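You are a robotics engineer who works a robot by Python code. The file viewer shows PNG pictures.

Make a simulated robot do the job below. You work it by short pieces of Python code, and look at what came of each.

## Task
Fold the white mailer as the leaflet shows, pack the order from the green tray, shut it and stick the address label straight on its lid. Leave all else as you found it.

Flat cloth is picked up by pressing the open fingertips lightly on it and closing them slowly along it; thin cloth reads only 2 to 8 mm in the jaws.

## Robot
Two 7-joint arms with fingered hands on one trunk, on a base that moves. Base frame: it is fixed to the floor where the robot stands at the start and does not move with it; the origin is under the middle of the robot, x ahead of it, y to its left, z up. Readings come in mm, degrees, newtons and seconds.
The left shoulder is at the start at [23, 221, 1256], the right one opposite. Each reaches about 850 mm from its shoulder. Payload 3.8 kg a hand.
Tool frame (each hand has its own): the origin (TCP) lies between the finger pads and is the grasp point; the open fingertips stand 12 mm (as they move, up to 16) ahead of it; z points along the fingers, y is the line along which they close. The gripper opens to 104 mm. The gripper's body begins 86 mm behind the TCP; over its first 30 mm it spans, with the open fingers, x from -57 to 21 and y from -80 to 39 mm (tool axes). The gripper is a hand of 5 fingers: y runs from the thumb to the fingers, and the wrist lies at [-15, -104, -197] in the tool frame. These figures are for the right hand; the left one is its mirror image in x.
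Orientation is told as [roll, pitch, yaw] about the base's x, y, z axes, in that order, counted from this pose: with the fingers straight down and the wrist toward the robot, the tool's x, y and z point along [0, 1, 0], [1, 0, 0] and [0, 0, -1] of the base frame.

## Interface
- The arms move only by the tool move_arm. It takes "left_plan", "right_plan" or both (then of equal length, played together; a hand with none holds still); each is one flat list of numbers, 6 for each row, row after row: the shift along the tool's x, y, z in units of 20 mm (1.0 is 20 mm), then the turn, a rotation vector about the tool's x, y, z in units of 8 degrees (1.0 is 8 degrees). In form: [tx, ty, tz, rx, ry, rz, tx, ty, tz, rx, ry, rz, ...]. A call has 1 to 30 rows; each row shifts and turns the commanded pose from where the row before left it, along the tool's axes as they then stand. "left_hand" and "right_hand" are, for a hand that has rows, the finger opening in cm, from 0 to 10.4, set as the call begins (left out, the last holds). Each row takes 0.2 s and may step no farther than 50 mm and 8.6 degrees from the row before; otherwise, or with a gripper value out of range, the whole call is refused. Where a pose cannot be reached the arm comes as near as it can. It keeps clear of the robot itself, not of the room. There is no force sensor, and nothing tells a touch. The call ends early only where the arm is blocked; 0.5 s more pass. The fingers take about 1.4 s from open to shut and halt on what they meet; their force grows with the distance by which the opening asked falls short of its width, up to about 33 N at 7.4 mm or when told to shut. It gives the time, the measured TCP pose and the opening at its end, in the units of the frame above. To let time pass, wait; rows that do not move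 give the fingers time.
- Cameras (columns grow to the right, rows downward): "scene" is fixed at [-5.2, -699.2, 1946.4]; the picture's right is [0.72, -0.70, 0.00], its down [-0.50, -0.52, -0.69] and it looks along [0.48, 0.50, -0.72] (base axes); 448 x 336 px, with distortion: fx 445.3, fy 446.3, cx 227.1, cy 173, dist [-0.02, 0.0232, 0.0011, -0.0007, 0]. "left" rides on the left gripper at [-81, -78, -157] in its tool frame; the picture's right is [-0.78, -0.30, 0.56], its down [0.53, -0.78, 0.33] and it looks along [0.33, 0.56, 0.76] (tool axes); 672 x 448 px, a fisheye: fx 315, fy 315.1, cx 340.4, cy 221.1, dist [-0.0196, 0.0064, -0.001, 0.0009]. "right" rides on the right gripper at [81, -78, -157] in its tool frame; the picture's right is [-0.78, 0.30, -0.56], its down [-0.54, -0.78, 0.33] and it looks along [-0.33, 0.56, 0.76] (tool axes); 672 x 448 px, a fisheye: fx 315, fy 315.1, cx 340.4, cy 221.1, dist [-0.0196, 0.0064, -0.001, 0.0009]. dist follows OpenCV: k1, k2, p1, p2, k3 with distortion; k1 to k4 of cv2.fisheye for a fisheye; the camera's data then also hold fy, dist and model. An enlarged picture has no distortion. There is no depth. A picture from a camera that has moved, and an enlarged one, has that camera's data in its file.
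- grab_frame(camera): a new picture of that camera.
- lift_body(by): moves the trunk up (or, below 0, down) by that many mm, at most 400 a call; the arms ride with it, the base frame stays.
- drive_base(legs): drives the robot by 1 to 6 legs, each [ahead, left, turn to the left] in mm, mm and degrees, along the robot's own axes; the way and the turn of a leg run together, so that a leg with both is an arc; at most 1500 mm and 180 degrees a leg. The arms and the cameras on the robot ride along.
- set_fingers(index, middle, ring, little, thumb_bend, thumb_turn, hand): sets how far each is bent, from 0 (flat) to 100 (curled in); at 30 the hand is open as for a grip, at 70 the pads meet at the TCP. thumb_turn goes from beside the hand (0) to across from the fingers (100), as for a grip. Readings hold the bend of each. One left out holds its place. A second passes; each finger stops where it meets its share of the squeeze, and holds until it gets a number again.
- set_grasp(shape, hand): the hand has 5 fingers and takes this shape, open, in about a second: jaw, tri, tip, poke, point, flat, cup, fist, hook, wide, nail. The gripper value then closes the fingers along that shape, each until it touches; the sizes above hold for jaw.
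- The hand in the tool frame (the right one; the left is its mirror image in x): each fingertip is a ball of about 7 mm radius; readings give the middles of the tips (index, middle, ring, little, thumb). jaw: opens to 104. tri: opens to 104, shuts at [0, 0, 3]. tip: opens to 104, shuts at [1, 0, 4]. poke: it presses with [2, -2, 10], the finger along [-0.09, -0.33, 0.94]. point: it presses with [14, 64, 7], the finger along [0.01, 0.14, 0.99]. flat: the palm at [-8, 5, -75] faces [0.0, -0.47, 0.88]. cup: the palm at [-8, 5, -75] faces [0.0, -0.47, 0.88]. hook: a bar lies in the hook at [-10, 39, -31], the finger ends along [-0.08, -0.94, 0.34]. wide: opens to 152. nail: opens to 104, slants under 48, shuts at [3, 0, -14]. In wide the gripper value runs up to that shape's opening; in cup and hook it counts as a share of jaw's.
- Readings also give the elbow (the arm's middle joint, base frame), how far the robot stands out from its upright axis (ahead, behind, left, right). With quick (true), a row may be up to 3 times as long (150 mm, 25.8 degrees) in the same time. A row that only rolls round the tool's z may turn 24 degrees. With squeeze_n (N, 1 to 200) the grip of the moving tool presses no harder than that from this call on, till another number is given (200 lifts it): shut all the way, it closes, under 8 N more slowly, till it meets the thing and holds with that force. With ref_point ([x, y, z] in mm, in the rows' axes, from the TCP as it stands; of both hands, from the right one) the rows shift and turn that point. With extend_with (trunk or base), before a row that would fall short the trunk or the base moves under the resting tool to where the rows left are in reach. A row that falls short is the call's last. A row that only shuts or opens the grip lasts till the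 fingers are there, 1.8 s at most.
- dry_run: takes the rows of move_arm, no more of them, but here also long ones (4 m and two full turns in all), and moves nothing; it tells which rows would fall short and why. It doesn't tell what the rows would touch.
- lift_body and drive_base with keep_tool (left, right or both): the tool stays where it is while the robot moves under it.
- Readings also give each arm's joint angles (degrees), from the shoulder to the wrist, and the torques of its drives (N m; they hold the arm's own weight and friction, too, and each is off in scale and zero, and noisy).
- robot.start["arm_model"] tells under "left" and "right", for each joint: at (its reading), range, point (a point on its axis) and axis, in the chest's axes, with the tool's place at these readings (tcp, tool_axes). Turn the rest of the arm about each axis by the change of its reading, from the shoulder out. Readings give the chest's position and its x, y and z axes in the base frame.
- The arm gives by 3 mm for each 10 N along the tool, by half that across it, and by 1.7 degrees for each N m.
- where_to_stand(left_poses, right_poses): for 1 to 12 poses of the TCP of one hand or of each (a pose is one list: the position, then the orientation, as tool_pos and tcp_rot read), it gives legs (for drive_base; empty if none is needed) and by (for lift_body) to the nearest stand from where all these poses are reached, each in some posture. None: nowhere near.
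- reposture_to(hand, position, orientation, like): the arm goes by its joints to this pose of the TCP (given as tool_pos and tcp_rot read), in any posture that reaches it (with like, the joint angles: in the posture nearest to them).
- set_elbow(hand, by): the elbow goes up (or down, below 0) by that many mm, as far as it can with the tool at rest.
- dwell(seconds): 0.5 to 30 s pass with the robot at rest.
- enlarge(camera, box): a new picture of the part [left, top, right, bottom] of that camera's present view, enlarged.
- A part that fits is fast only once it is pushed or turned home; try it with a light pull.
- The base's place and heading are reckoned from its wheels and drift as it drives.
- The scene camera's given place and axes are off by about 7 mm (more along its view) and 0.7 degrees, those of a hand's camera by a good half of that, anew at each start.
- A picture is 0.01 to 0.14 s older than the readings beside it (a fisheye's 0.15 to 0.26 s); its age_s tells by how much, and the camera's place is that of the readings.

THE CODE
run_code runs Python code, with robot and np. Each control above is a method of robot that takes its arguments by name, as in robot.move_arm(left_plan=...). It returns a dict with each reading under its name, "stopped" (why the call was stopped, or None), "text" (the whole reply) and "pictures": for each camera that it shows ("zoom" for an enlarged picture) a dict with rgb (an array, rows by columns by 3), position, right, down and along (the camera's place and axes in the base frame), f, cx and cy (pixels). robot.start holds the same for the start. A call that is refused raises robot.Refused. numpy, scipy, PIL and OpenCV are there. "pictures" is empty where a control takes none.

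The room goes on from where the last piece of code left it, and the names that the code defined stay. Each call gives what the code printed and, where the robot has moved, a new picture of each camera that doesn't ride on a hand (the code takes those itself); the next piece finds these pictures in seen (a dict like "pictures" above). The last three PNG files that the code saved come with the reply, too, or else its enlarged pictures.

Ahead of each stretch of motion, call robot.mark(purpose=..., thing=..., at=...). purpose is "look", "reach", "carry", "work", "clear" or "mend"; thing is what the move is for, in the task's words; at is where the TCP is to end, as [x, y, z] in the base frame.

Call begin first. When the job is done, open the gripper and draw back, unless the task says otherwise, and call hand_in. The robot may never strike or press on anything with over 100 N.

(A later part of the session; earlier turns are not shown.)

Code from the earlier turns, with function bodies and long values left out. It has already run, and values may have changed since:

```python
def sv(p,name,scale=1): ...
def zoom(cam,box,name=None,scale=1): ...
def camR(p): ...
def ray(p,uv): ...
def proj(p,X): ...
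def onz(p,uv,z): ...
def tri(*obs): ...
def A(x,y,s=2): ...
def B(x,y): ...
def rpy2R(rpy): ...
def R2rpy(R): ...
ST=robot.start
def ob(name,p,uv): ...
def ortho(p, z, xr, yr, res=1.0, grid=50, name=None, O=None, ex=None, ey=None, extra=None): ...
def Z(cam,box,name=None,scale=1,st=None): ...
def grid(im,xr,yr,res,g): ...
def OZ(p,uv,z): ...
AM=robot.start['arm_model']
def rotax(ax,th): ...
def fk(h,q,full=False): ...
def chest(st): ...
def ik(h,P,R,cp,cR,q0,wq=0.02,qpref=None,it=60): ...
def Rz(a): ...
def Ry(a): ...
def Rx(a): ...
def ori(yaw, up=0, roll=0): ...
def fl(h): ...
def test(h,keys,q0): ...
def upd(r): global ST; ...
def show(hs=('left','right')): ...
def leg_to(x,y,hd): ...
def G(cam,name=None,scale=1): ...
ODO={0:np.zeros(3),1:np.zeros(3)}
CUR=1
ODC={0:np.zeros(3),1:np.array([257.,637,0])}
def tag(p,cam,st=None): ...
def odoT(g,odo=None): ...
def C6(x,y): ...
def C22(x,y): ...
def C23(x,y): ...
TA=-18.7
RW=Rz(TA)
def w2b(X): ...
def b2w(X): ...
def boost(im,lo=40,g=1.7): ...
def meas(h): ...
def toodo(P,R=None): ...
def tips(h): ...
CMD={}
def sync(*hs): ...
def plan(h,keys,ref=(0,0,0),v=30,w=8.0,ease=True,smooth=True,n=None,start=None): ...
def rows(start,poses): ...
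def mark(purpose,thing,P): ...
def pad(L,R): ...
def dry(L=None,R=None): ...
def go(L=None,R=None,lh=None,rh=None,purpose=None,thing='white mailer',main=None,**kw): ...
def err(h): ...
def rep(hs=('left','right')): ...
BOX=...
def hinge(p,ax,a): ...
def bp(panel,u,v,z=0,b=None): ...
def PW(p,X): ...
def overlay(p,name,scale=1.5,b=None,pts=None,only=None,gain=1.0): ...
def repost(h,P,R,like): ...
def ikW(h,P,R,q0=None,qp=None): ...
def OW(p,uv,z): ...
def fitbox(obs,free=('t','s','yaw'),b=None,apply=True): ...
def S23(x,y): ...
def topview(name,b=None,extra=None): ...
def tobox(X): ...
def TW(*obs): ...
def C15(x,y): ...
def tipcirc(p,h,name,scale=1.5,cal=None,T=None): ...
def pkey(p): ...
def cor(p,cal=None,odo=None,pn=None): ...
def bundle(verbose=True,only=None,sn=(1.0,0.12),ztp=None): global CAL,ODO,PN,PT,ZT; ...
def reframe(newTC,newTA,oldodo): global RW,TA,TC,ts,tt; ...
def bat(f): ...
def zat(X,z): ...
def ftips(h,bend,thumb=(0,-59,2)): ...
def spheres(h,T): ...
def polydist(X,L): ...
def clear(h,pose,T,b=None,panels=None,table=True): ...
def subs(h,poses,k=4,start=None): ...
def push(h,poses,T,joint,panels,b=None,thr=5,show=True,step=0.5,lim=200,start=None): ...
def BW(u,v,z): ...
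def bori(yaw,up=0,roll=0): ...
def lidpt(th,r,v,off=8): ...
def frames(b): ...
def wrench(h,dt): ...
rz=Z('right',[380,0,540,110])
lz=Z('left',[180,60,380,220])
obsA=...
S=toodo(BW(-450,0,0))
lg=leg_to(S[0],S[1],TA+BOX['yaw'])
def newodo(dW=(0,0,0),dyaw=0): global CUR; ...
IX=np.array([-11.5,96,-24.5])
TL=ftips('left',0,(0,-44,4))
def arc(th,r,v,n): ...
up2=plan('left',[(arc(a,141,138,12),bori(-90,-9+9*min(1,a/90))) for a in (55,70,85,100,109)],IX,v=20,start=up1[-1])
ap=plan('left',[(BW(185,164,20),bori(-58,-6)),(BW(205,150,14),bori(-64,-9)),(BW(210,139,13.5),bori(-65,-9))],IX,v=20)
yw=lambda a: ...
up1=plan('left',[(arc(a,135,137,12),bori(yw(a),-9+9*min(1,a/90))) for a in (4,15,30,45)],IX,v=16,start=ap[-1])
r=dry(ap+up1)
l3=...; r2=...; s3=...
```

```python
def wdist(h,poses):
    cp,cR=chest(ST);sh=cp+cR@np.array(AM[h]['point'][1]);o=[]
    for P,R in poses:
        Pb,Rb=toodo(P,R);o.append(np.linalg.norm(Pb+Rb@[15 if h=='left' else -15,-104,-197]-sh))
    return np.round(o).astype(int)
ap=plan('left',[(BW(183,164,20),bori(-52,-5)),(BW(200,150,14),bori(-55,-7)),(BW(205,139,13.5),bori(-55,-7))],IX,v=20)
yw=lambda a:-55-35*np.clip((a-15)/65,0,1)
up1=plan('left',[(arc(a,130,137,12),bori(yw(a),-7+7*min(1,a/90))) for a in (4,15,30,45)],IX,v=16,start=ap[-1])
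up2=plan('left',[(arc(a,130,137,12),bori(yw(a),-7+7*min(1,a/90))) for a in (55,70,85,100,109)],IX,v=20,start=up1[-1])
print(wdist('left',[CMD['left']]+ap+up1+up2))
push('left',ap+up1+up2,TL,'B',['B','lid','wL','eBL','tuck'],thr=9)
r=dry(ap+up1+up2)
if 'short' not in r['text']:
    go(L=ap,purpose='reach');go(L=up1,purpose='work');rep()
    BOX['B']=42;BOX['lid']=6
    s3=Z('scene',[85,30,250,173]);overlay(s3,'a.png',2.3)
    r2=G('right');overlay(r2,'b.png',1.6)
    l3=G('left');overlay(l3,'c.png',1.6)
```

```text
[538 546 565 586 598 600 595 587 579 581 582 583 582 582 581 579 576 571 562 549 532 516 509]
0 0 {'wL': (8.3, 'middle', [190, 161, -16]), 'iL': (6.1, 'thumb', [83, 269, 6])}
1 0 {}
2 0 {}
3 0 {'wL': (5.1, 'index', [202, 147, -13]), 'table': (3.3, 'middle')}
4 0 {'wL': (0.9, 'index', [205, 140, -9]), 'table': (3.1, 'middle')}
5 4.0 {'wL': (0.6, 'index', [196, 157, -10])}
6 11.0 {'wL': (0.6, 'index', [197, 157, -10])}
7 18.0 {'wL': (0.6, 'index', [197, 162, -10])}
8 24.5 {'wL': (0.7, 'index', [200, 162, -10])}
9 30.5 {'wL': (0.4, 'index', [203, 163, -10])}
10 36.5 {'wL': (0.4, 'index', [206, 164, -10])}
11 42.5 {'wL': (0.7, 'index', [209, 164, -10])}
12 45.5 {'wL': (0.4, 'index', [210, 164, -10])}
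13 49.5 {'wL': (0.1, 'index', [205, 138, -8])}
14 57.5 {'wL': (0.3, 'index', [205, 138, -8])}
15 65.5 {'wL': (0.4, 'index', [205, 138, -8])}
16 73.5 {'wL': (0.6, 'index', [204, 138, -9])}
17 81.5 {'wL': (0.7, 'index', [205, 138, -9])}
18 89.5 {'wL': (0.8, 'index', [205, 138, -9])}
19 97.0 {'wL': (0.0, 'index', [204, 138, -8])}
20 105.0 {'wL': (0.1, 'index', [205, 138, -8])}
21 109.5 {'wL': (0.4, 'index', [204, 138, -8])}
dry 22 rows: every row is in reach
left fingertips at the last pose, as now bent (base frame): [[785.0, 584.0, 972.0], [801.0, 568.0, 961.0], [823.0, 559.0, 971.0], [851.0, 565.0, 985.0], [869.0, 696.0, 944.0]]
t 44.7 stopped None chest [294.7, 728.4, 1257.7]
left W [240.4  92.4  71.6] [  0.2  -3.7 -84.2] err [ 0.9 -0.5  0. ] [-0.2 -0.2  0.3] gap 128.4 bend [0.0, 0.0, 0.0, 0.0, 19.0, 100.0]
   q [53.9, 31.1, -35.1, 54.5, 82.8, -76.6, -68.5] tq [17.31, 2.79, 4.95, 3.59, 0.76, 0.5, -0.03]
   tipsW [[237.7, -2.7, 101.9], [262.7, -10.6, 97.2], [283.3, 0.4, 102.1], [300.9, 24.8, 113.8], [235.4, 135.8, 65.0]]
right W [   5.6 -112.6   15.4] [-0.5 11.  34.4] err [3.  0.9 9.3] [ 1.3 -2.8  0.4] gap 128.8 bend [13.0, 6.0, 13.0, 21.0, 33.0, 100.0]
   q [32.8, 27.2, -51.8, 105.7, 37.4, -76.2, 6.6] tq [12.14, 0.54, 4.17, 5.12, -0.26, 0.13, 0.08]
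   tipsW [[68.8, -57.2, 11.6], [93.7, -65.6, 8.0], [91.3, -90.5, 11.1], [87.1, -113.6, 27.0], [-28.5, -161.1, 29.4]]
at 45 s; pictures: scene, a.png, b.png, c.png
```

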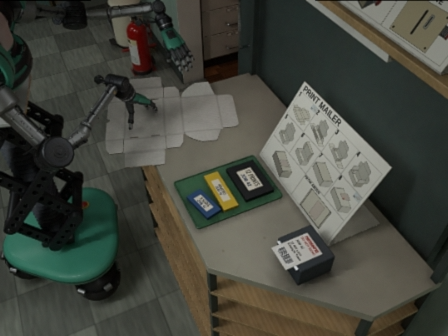

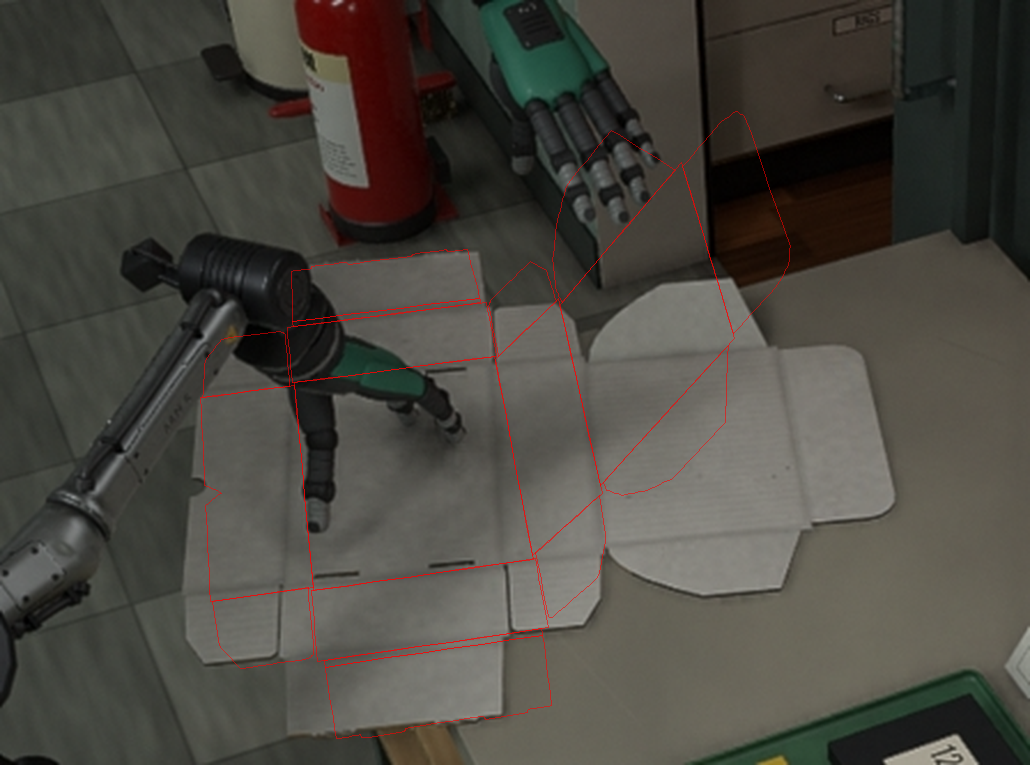

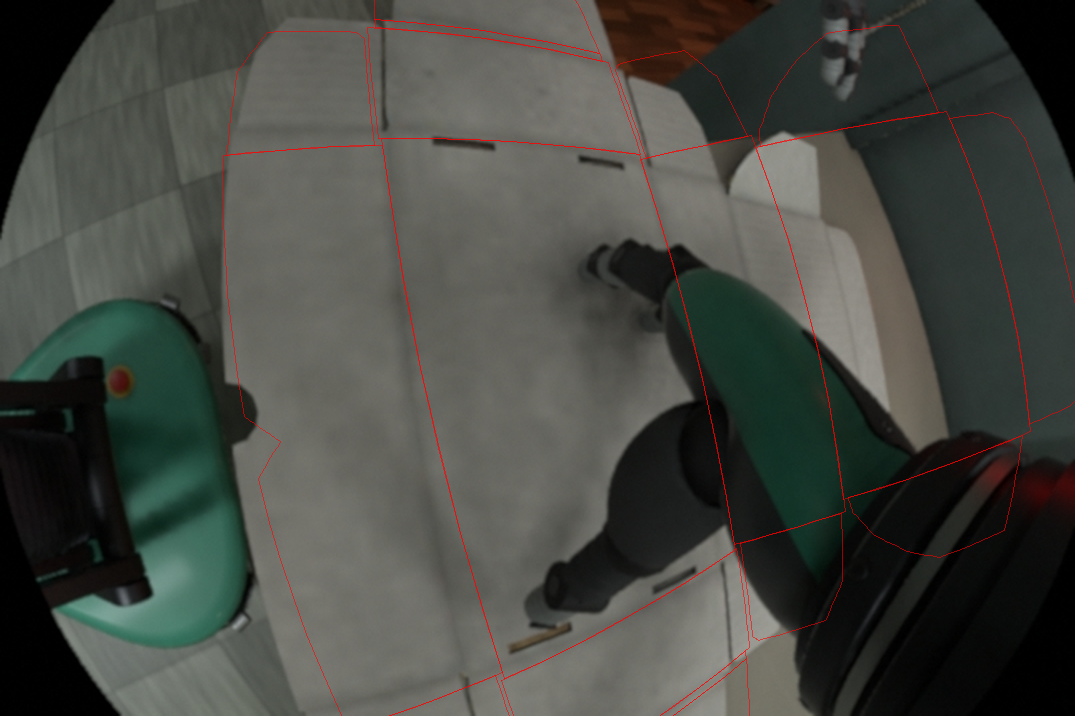

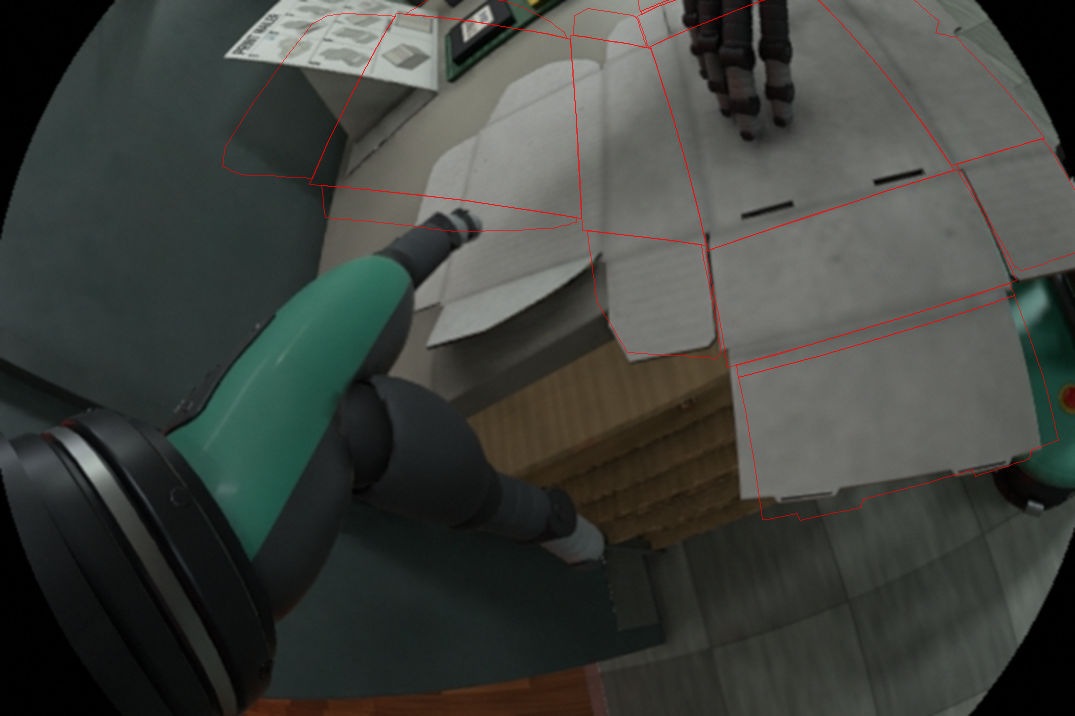

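```python
BOX.update(B=0,lid=0);sync('right')
fitbox([(s3,S23(448,370),'base',39.5,110.5),(s3,S23(336,575),'base',-39.5,-110.5),(s3,S23(452,564),'base',39.5,-110.5),(s3,S23(780,589),'wR',263,-166),(s3,S23(733,279),'wL',263,166),(s3,S23(502,714),'iR',69.3,-262),(s3,S23(288,735),'iR',-69.3,-262),
 (l3,C6(898,177),'base',-39.5,110.5),(l3,C6(767,210),'base',39.5,110.5),(l3,C6(741,497),'iL',69.3,262),(l3,C6(427,346),'wL',263,166),(r2,C6(463,144),'base',-39.5,110.5),(r2,C6(601,162),'base',39.5,110.5),(r2,C6(674,580),'base',39.5,-110.5),(r2,C6(540,638),'base',-39.5,-110.5),(r2,C6(783,131),'wL',209,166)],
 free=('t','s','yaw','wL'))
print(tobox(tips('right')))
TH=np.array([-0.6,-44,4.])
pv=tobox(tips('right')[:3].mean(0));pv[2]=0;pvW=zat(bp('base',*pv[:2]),0);tgt=np.array([48,-75,0.])
def bat(f):
    b=dict(BOX);b['yaw']=BOX['yaw']*(1-f);c=pvW+f*(tgt+pv-pvW)-Rz(b['yaw'])@pv;b['t'],b['s']=c[:2];return b
print(pv,tgt+pv-pvW)
Lp=plan('left',[(BW(90,228,30),bori(-62,-10)),(BW(88,228,-10),bori(-62,-10))],TH,v=22)
L2=plan('left',[(zat(bp('base',79,230,b=bat(f)),-10),Rz(bat(f)['yaw'])@ori(-62-8*f,-10)) for f in (0.03,0.35,0.7,1)],TH,v=16,start=Lp[-1])
print(wdist('left',Lp+L2))
for b_,ps in ((BOX,Lp[-2]),(BOX,Lp[-1]),(bat(1),L2[-1])): print({k:v for k,v in clear('left',ps,TL,b_).items() if v[0]<15})
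P0,Rr0=CMD['right'];d=tgt+pv-pvW;n0=len(Lp)
th=lambda ps:ps[0]+ps[1]@TH
fs=[np.clip((np.linalg.norm(th(ps)-th(Lp[-1]))-9)/(np.linalg.norm(th(L2[-1])-th(Lp[-1]))-9),0,1) for ps in L2]
Rp=[(P0+[0,0,-6.0*(i+1)/n0],Rr0) for i in range(n0)]+[(P0+d*f+[0,0,-6],Rr0) for f in fs]
r=dry(Lp+L2,Rp)
```

```text
{'t': 42.5, 's': -98.0, 'yaw': -17.6, 'wL': 29.6} res [0.5 1.  1.  2.2 0.9 1.7 1.3 1.6 2.5 6.9 5.7 3.7 3.  3.6 4.5 1.3]
[[ 12.7  46.9  11.6]
 [ 39.   46.4   8. ]
 [ 44.2  21.9  11.1]
 [ 47.3  -1.4  27. ]
 [-48.6 -81.6  29.4]]
[32.  38.4  0. ] [-4.6 34.5  0. ]
[572 560 550 549 556 561 554 541 530 517 505 492 486]
{'iL': (9.4, 'thumb', [87, 229, 7])}
{'wL': (13.9, 'little', [188, 173, 15]), 'iL': (5.8, 'thumb', [86, 231, 3])}
{'iL': (-2.4, 'thumb', [77, 234, 3])}
dry 13 rows: every row is in reach
left fingertips at the last pose, as now bent (base frame): [[840.0, 562.0, 893.0], [863.0, 552.0, 890.0], [885.0, 562.0, 893.0], [905.0, 585.0, 903.0], [848.0, 695.0, 841.0]]
right fingertips at the last pose, as now bent (base frame): [[732.0, 548.0, 855.0], [751.0, 531.0, 851.0], [742.0, 509.0, 854.0], [732.0, 489.0, 871.0], [607.0, 481.0, 873.0]]
at 45 s; pictures: scene
```

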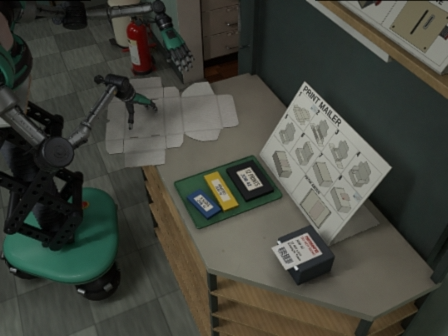

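```python
go(Lp+L2,Rp,purpose='mend');rep()
BOX.update(t=48,s=-75,yaw=0)
s3=Z('scene',[85,50,250,173]);overlay(s3,'a.png',2.3)
r2=G('right');overlay(r2,'b.png',1.6)
l3=G('left');overlay(l3,'c.png',1.6)
```

```text
t 48.6 stopped None chest [293.8, 729.7, 1258.0]
left W [141.9 116.1   2.2] [  0.   -9.9 -70.2] err [-0.3  0.9  0.6] [ 0.1  0.  -0.2] gap 119.1 bend [0.0, 0.0, 0.0, 0.0, 32.0, 100.0]
   q [20.4, 46.7, -26.2, 88.2, 85.3, -54.0, -53.4] tq [11.34, 6.36, 6.03, 3.58, 0.52, 0.85, 0.01]
   tipsW [[161.0, 26.7, 42.6], [187.3, 24.7, 38.9], [204.5, 40.9, 42.7], [215.3, 69.8, 51.9], [125.3, 144.5, -9.1]]
right W [  0.4 -75.2  14.3] [-0.6  9.4 34.6] err [-0.6  2.9  4.9] [ 0.8 -1.4  0.2] gap 127.6 bend [12.0, 7.0, 13.0, 21.0, 33.0, 100.0]
   q [32.3, 23.3, -54.3, 105.7, 33.1, -76.0, 9.8] tq [9.15, 2.36, 2.54, 2.12, -0.65, -0.91, 0.14]
   tipsW [[62.9, -20.4, 10.7], [86.6, -29.3, 6.8], [86.8, -53.2, 11.8], [81.7, -76.1, 27.9], [-33.8, -124.0, 26.7]]
at 49 s; pictures: scene, a.png, b.png, c.png
```

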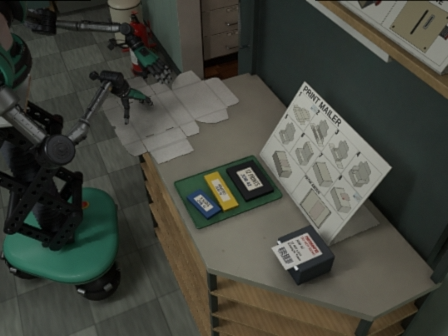

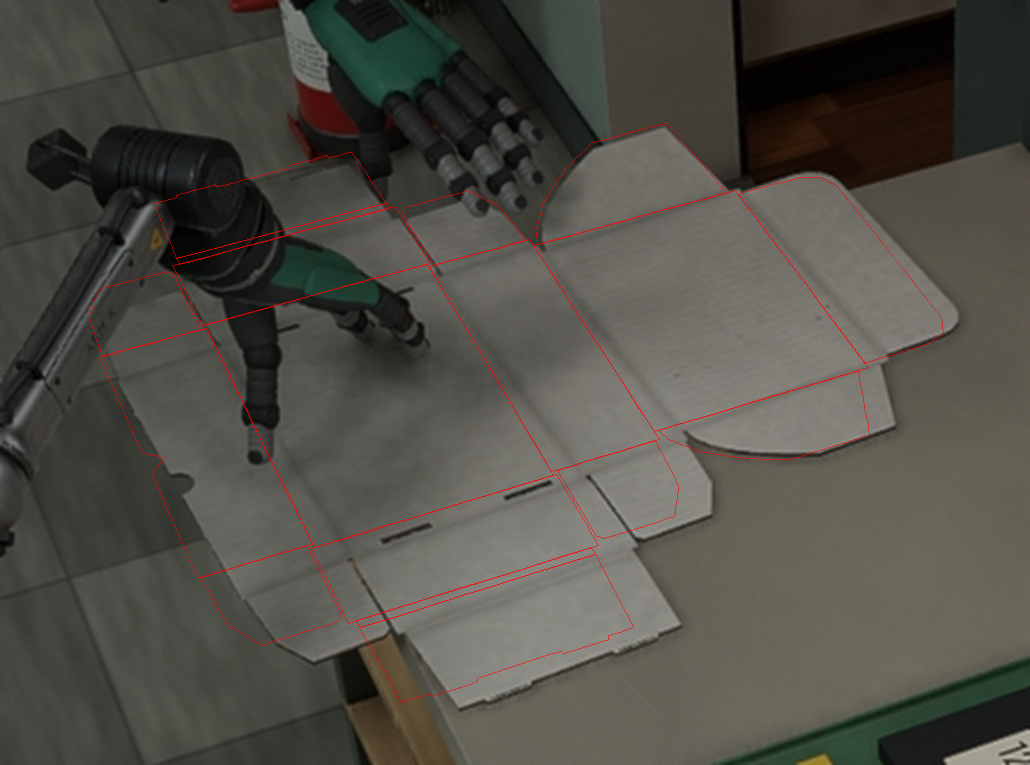

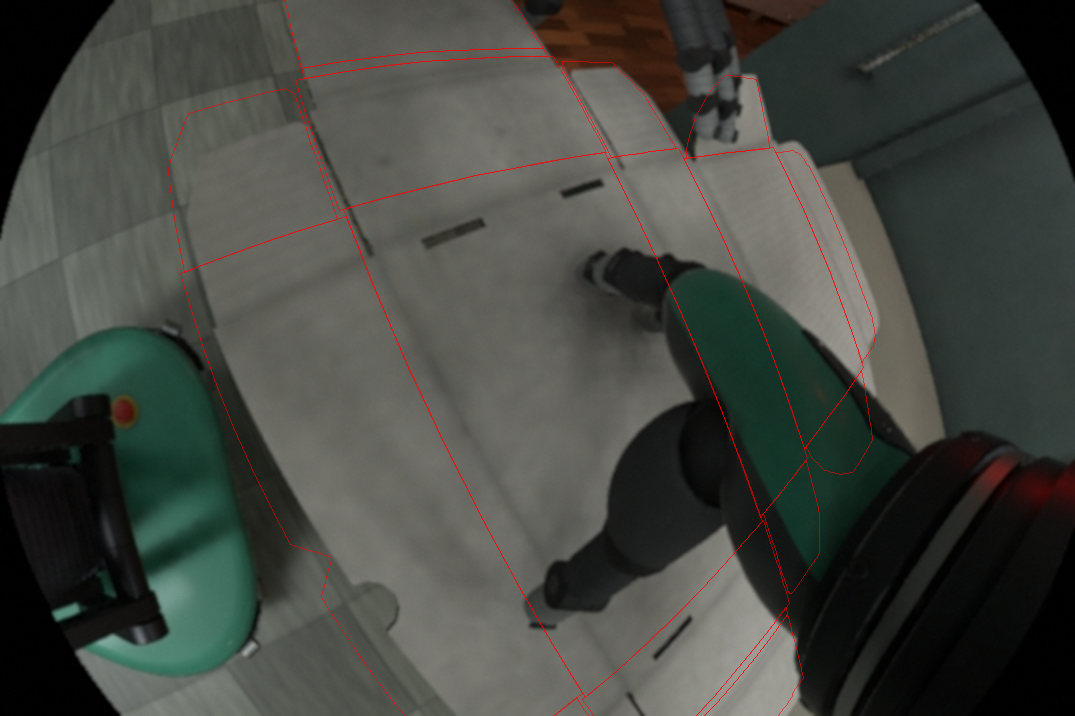

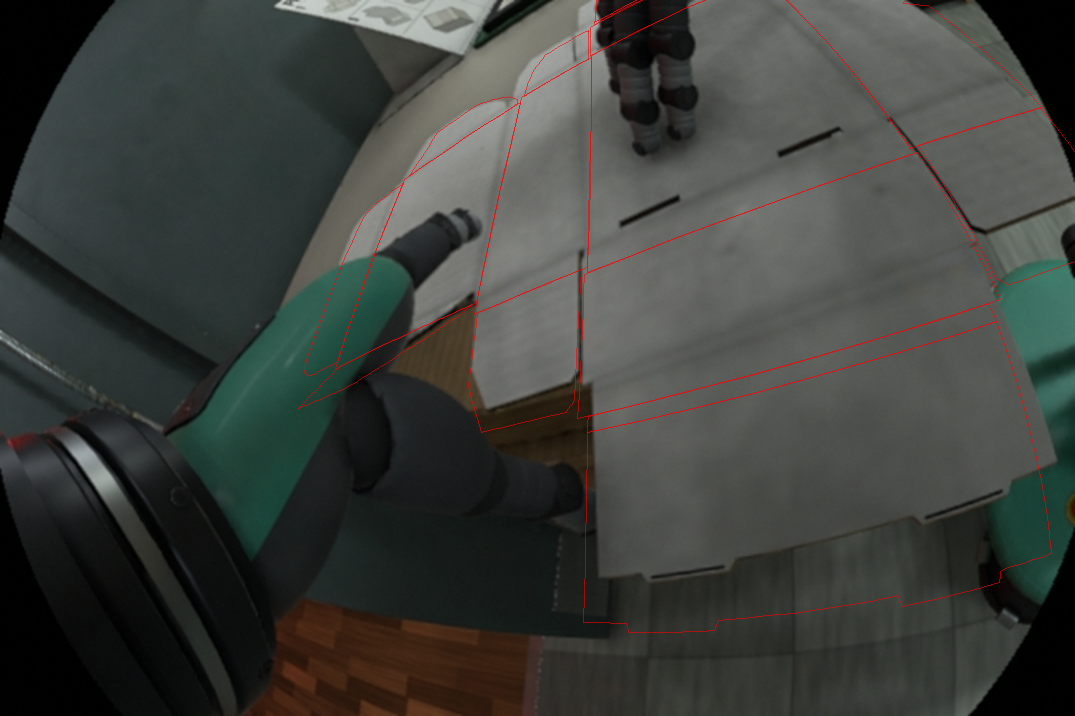

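```python
fitbox([(s3,S23(406,533),'base',-39.5,-110.5),(s3,S23(528,490),'base',39.5,-110.5),(s3,S23(896,426),'wR',263,-166),(s3,S23(665,127),'wL',263,166),(s3,S23(681,625),'iR',69.3,-262),(s3,S23(460,708),'iR',-69.3,-262),(s3,S23(740,189),'lid',290,106),
 (l3,C6(809,142),'base',-39.5,110.5),(l3,C6(650,211),'base',39.5,110.5),(l3,C6(599,577),'iL',69.3,262),(l3,C6(1056,460),'iL',-69.3,262),(r2,C6(453,233),'base',-39.5,110.5),(r2,C6(582,188),'base',39.5,110.5),(r2,C6(672,638),'base',39.5,-110.5)],
 free=('t','s','yaw','wL'))
print(tobox(tips('right')),tobox(tips('left')))
print('lid edge s',[bp('lid',u,106)[1] for u in (160,200,240,280)])
topview('a.png')
```

```text
{'t': 44.0, 's': -95.0, 'yaw': -0.1, 'wL': 40.0} res [ 7.4  6.3  6.7  2.3  9.  11.8  4.1  8.9  7.2  9.3  9.7 10.4 12.  38.3]
[[ 18.8  74.6  10.7]
 [ 42.6  65.8   6.8]
 [ 42.7  41.9  11.8]
 [ 37.7  19.   27.9]
 [-77.7 -29.2  26.7]] [[116.8 122.   42.6]
 [143.1 120.1  38.9]
 [160.3 136.2  42.7]
 [171.  165.2  51.9]
 [ 80.9 239.7  -9.1]]
lid edge s [np.float64(10.638472268542445), np.float64(10.556131013540805), np.float64(10.473789758539164), np.float64(10.391448503537525)]
at 49 s; pictures: a.png
```

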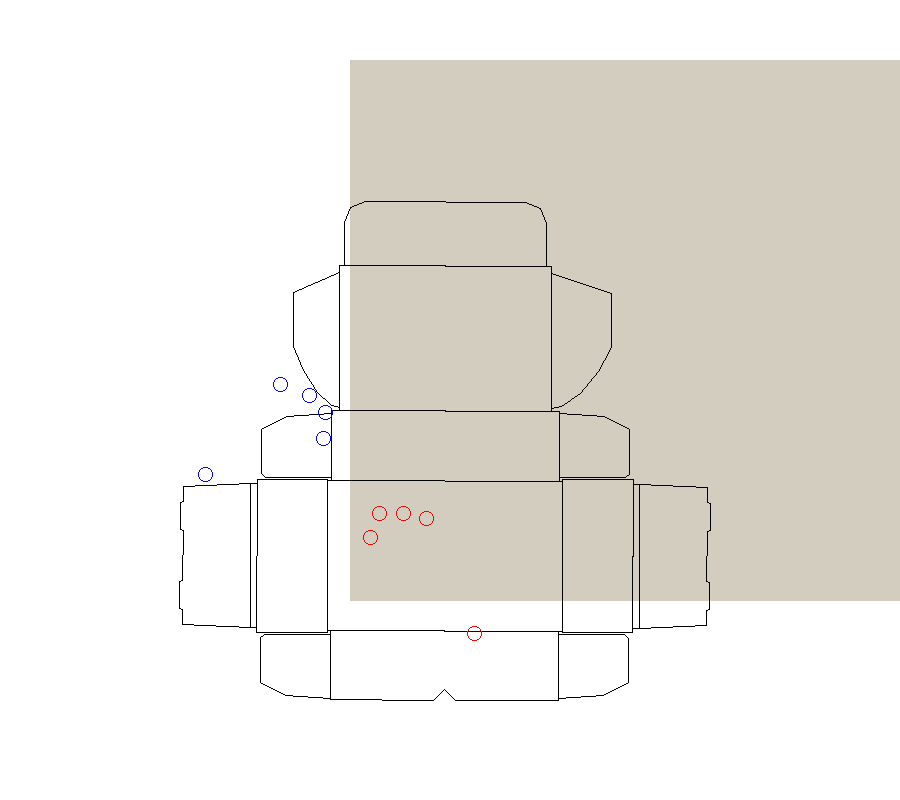

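```python
fitbox([(s3,S23(406,533),'base',-39.5,-110.5),(s3,S23(528,490),'base',39.5,-110.5),(s3,S23(896,426),'wR',263,-166),(s3,S23(665,127),'wL',263,166),(s3,S23(681,625),'iR',69.3,-262),(s3,S23(460,708),'iR',-69.3,-262),(s3,S23(740,189),'lid',290,106),
 (l3,C6(809,142),'base',-39.5,110.5),(l3,C6(650,211),'base',39.5,110.5),(l3,C6(599,577),'iL',69.3,262),(l3,C6(1056,460),'iL',-69.3,262),(r2,C6(453,233),'base',-39.5,110.5),(r2,C6(582,188),'base',39.5,110.5),(r2,C6(672,638),'base',-39.5,-110.5)],
 free=('t','s','yaw','wL'))
print(tobox(tips('right')),tobox(tips('left')))
print('lid edge s',[bp('lid',u,106)[1] for u in (160,200,240,280)])
overlay(s3,'a.png',2.3)
rz=Z('right',[400,10,560,130]);overlay(rz,'b.png',1.4,pts=[(t,0,0) for t in range(200,541,20)])
```

```text
{'t': 59.4, 's': -92.0, 'yaw': 3.8, 'wL': 24.5} res [0.7 0.8 1.2 0.2 1.6 0.9 0.4 1.3 1.8 4.  2.8 5.  4.5 3.8]
[[  8.3  71.2  10.7]
 [ 31.4  60.8   6.8]
 [ 29.9  37.   11.8]
 [ 23.3  14.4  27.9]
 [-95.1 -25.7  26.7]] [[109.3 111.7  42.6]
 [135.4 108.   38.9]
 [153.7 122.9  42.7]
 [166.4 151.   51.9]
 [ 81.6 231.6  -9.1]]
lid edge s [np.float64(24.408203971968106), np.float64(27.08084165927106), np.float64(29.75347934657401), np.float64(32.42611703387696)]
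at 49 s; pictures: a.png, b.png
```

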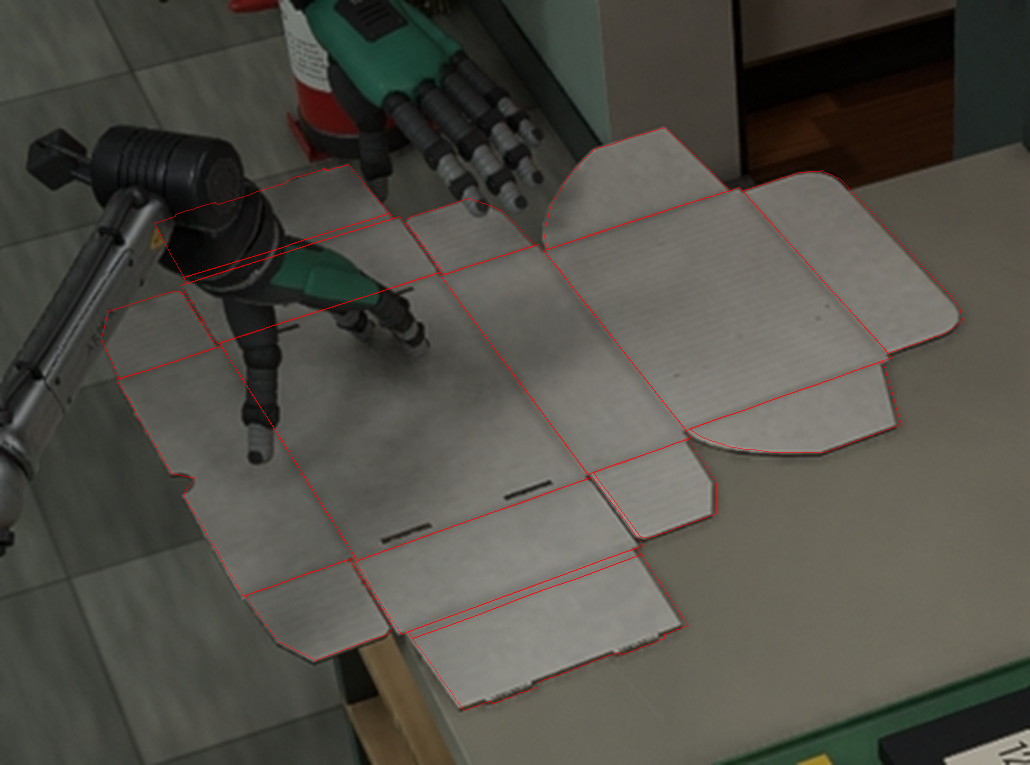

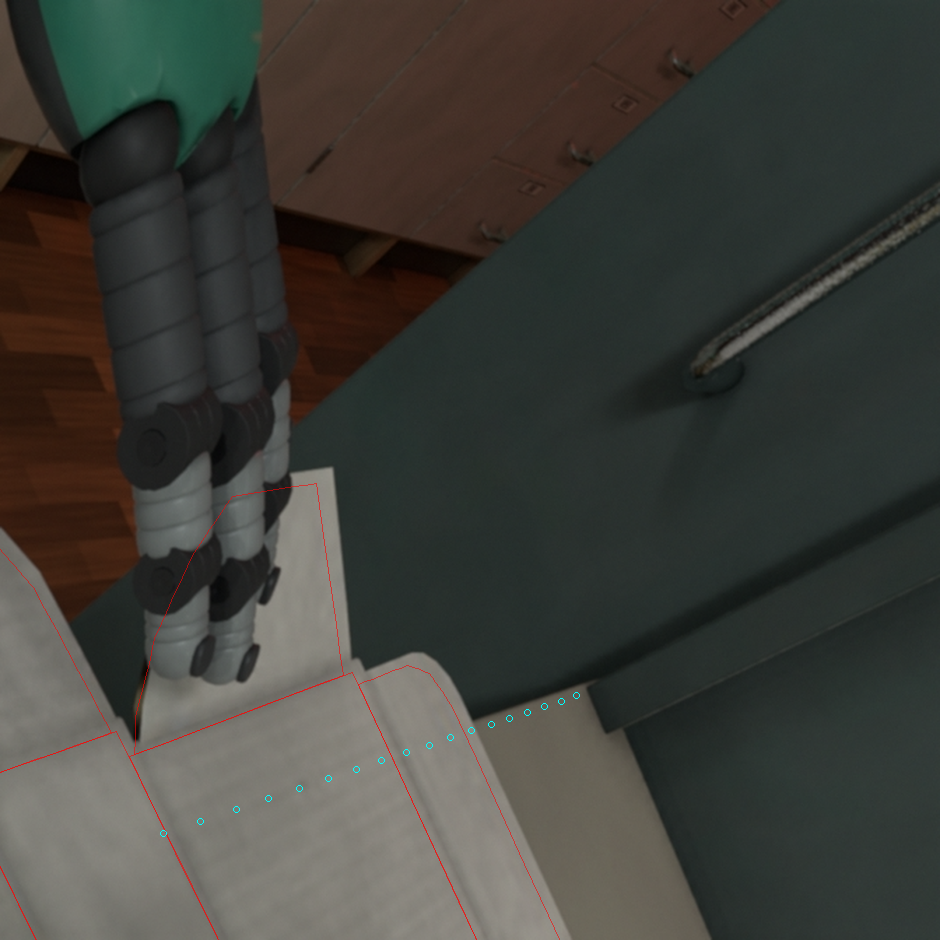

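```python
BOX['wL']=26
TL=ftips('left',0,(0,-56,2))
ap=plan('left',[(BW(150,150,50),bori(-72,-10)),(BW(190,185,30),bori(-68,-12)),(BW(200,176,-14),bori(-68,-14)),(BW(206,125,-20),bori(-68,-14)),(BW(208,95,-19),bori(-68,-14))],IX,v=28)
yw=lambda a:-68-22*np.clip((a-15)/60,0,1)
lidarc=lambda a:(arc(a,133,94,-12+3*min(1,a/40)),bori(yw(a),-14+14*min(1,a/90)))
up1=plan('left',[lidarc(a) for a in (0,15,30,45)],IX,v=16,start=ap[-1])
up2=plan('left',[lidarc(a) for a in (55,70,85,100,109)],IX,v=20,start=up1[-1])
print(wdist('left',[CMD['left']]+ap+up1+up2))
push('left',ap+up1+up2,TL,'B',['B','lid','wL','eBL','tuck'],thr=9)
P0,Rr0=CMD['right'];Rp=[(P0+[0,0,-10.0*min(1,(i+1)/4)],Rr0) for i in range(len(ap))]
r=dry(ap+up1+up2,Rp)
```

```text
[487 492 505 521 537 556 574 585 586 587 587 583 575 566 561 558 555 551 547 544 541 534 526 515 499 483 464 447 438]
0 0 {}
1 0 {}
2 0 {}
3 0 {}
4 0 {}
5 0 {}
6 0 {}
7 0 {}
8 0 {}
9 0 {'lid': (7.5, 'index', [202, 115, -14]), 'wL': (7.4, 'index', [202, 108, -17])}
10 0.5 {'lid': (0.8, 'index', [203, 109, -9]), 'wL': (0.8, 'index', [203, 105, -10]), 'table': (8.3, 'middle')}
11 7.0 {'lid': (0.7, 'index', [203, 109, -9]), 'wL': (0.6, 'index', [201, 110, -10]), 'table': (8.3, 'middle')}
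12 14.0 {'lid': (1.8, 'index', [204, 109, -10]), 'wL': (0.6, 'index', [198, 130, -11])}
13 20.5 {'lid': (2.1, 'index', [205, 113, -8]), 'wL': (0.3, 'index', [202, 130, -11])}
14 27.0 {'lid': (2.5, 'index', [206, 114, -9]), 'wL': (0.7, 'index', [205, 130, -11])}
15 33.0 {'lid': (2.3, 'index', [208, 114, -9]), 'wL': (0.5, 'index', [209, 130, -11])}
16 39.0 {'lid': (2.3, 'index', [210, 114, -9]), 'wL': (0.9, 'index', [212, 130, -11])}
17 44.5 {'lid': (1.3, 'index', [210, 109, -10]), 'wL': (0.6, 'index', [216, 130, -11])}
18 47.5 {'lid': (0.8, 'index', [211, 109, -9]), 'wL': (0.5, 'index', [217, 130, -11])}
19 51.5 {'lid': (0.4, 'index', [212, 109, -9]), 'wL': (0.4, 'index', [212, 105, -9])}
20 59.0 {'lid': (0.6, 'index', [213, 109, -9]), 'wL': (0.6, 'index', [213, 104, -9])}
21 66.5 {'lid': (0.9, 'index', [215, 108, -9]), 'wL': (0.9, 'index', [215, 104, -10])}
22 73.5 {'lid': (0.1, 'index', [215, 108, -9]), 'wL': (0.1, 'index', [215, 104, -9])}
23 81.0 {'lid': (0.4, 'index', [216, 108, -9]), 'wL': (0.4, 'index', [216, 104, -9])}
24 88.5 {'lid': (0.4, 'index', [213, 103, -9]), 'wL': (0.5, 'index', [215, 104, -9])}
25 96.5 {'lid': (0.6, 'index', [207, 94, -9]), 'wL': (1.6, 'index', [213, 99, -8])}
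26 104.5 {'lid': (0.9, 'index', [208, 94, -9]), 'wL': (2.6, 'index', [213, 99, -9])}
27 108.5 {'lid': (0.0, 'index', [207, 94, -8]), 'wL': (2.1, 'index', [213, 99, -8])}
dry 28 rows: every row is in reach
left fingertips at the last pose, as now bent (base frame): [[768.0, 563.0, 981.0], [787.0, 548.0, 976.0], [811.0, 551.0, 981.0], [836.0, 565.0, 995.0], [806.0, 687.0, 952.0]]
right fingertips at the last pose, as now bent (base frame): [[731.0, 547.0, 843.0], [750.0, 527.0, 838.0], [744.0, 509.0, 844.0], [732.0, 489.0, 860.0], [607.0, 480.0, 862.0]]
at 49 s; pictures: scene
```

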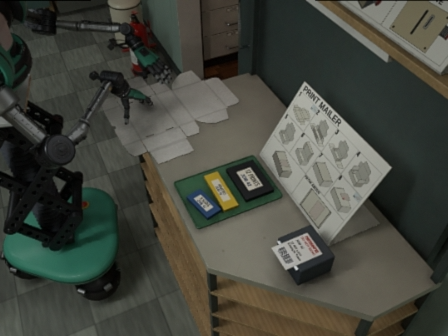

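```python
go(ap,Rp,purpose='reach');rep()
go(L=up1,purpose='work');rep()
BOX['B']=42;BOX['lid']=6
s3=Z('scene',[85,30,250,173]);overlay(s3,'a.png',2.3)
r2=G('right');overlay(r2,'b.png',1.6)
l3=G('left');overlay(l3,'c.png',1.6)
```

```text
t 51.2 stopped None chest [293.6, 729.2, 1258.0]
left W [233.6  97.9 -64.5] [  0.3 -14.  -64.4] err [ 0.7 -2.3  1.5] [ 0.1 -0.3 -0.1] gap 118.3 bend [0.0, 0.0, 0.0, 0.0, 32.0, 100.0]
   q [36.2, 28.4, -28.3, 50.2, 89.4, -50.5, -74.4] tq [13.97, 4.33, 4.34, 4.36, 0.76, 0.58, -0.02]
   tipsW [[260.2, 13.7, -17.8], [286.7, 14.2, -20.6], [302.0, 32.2, -17.3], [309.6, 62.6, -9.7], [213.9, 121.7, -77.0]]
right W [  6.4 -77.1   8.1] [-0.9  7.1 33.8] err [5.3 1.  8.7] [ 1.9 -3.4 -0.5] gap 125.4 bend [15.0, 7.0, 14.0, 21.0, 33.0, 100.0]
   q [31.1, 24.0, -54.1, 105.8, 31.6, -72.8, 10.1] tq [2.96, 2.04, -3.49, -0.39, 0.84, -2.09, -0.11]
   tipsW [[68.6, -24.0, 7.4], [91.2, -30.4, 4.6], [91.1, -57.4, 8.3], [87.0, -79.3, 24.6], [-28.1, -125.8, 17.2]]
t 53.5 stopped None chest [293.8, 729.5, 1258.1]
left W [216.  103.5  54.6] [  0.3  -6.9 -75.1] err [ 0.4 -2.1  1.5] [ 0.2 -0.3  0.2] gap 122.0 bend [0.0, 0.0, 0.0, 0.0, 32.0, 100.0]
   q [41.7, 38.5, -31.7, 70.0, 84.1, -67.1, -58.2] tq [14.71, 3.76, 5.22, 3.83, 0.82, 0.32, -0.15]
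   tipsW [[230.8, 8.5, 94.2], [253.8, 6.9, 86.0], [272.4, 21.3, 90.4], [285.7, 48.7, 101.0], [200.7, 131.8, 45.9]]
right W [  5.7 -76.6   8.2] [-1.1  7.4 33.9] err [4.6 1.5 8.8] [ 1.5 -3.3 -0.4] gap 128.8 bend [11.0, 6.0, 14.0, 21.0, 14.0, 100.0]
   q [31.2, 23.9, -54.3, 105.7, 31.7, -73.0, 9.8] tq [4.04, 2.75, -1.81, -0.23, 0.45, -1.84, -0.06]
   tipsW [[70.9, -21.4, 8.0], [93.0, -30.6, 6.9], [91.1, -56.8, 9.0], [86.4, -78.6, 24.5], [-28.6, -125.3, 17.7]]
at 54 s; pictures: scene, a.png, b.png, c.png
```

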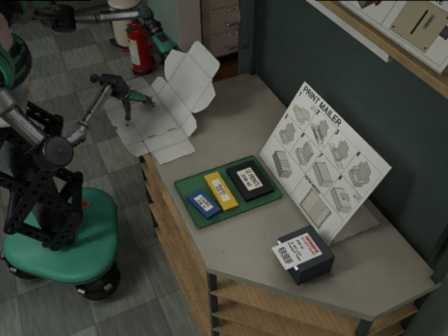

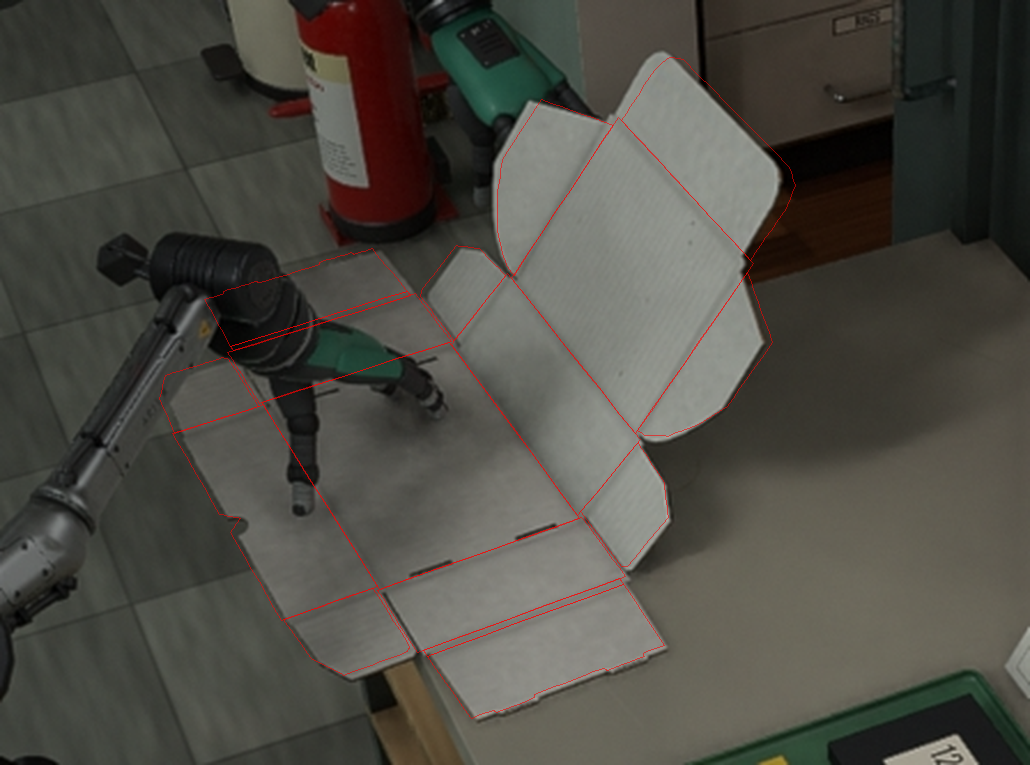

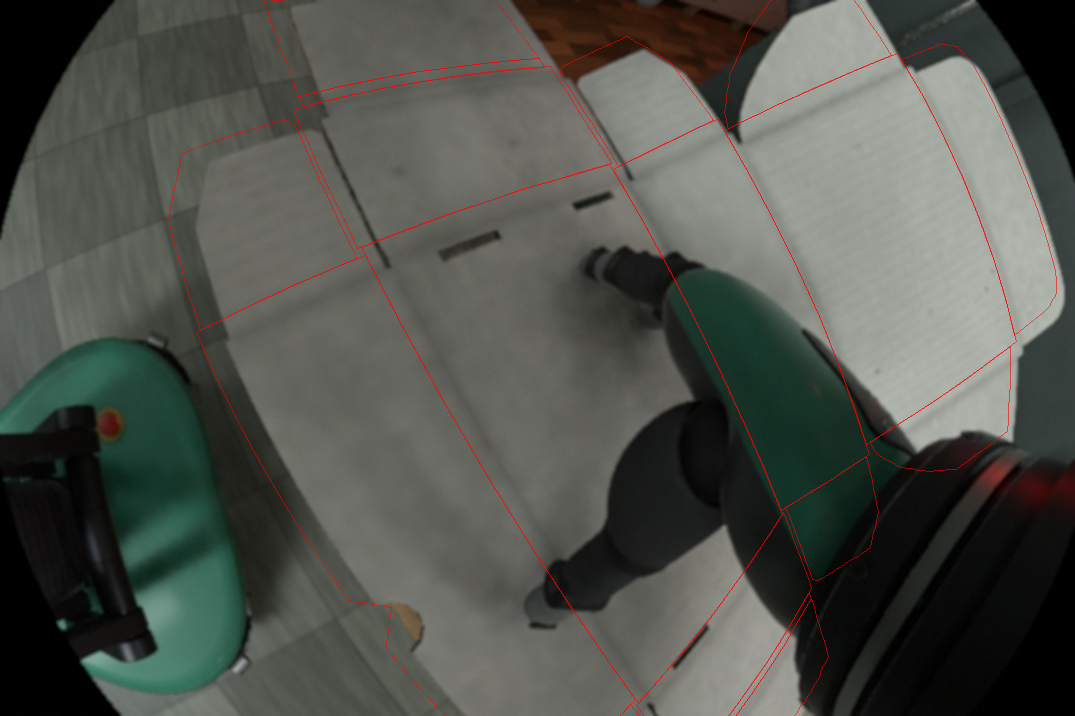

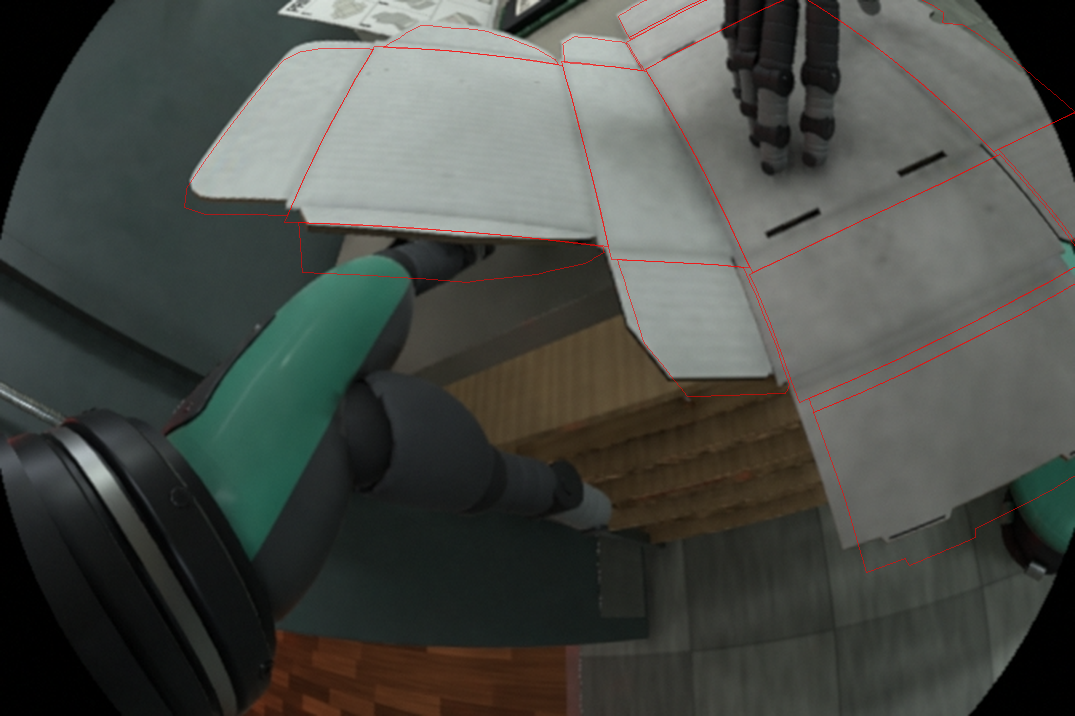

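```python
BOX['t']+=2.5
for a in (105,115,122): print(a,{k:v for k,v in clear('right',meas('right'),ST['right_fingertips'],dict(BOX,B=a,lid=7),['B','lid','tuck','wR','eBR','wL'],False).items() if v[0]<20})
up2=plan('left',[lidarc(a) for a in (55,70,85,100,110)],IX,v=20)
go(L=up2,purpose='work');rep()
BOX['B']=106
s3=Z('scene',[70,30,235,173]);overlay(s3,'a.png',2.3)
l3=G('left');overlay(l3,'c.png',1.6)
```

```text
105 {}
115 {'tuck': (2.9, 'wrist', [351, -60, 42])}
122 {'B': (13.5, 'ring', [146, 28, 24]), 'lid': (-3.4, 'wrist', [292, -10, 33]), 'tuck': (-31.0, 'wrist', [353, -60, 8])}
t 56.7 stopped None chest [293.6, 729.4, 1258.3]
left W [ 99.1  97.2 107.8] [  0.2  -0.3 -86.2] err [ 0.5 -3.7  2.8] [-0.3 -0.2  0. ] gap 117.4 bend [0.0, 0.0, 0.0, 0.0, 32.0, 100.0]
   q [33.7, 52.8, -31.9, 102.0, 85.9, -73.5, -45.0] tq [11.05, 4.88, 6.6, 1.79, 0.45, 0.31, -0.18]
   tipsW [[85.4, 0.8, 132.7], [117.8, -7.8, 127.1], [138.8, 2.1, 132.5], [157.3, 25.1, 145.6], [89.4, 128.7, 102.7]]
right W [  5.7 -76.8   8.1] [-0.9  7.3 34.1] err [4.7 1.3 8.7] [ 1.8 -3.3 -0.2] gap 130.4 bend [11.0, 7.0, 13.0, 21.0, 33.0, 100.0]
   q [31.1, 23.9, -54.2, 105.6, 31.8, -72.9, 9.7] tq [4.24, 2.59, -2.2, 0.31, 0.39, -2.11, 0.03]
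   tipsW [[71.8, -20.9, 10.2], [92.5, -30.5, 7.3], [92.5, -55.2, 9.1], [86.5, -78.6, 24.3], [-29.2, -125.0, 18.7]]
at 57 s; pictures: scene, a.png, c.png
```

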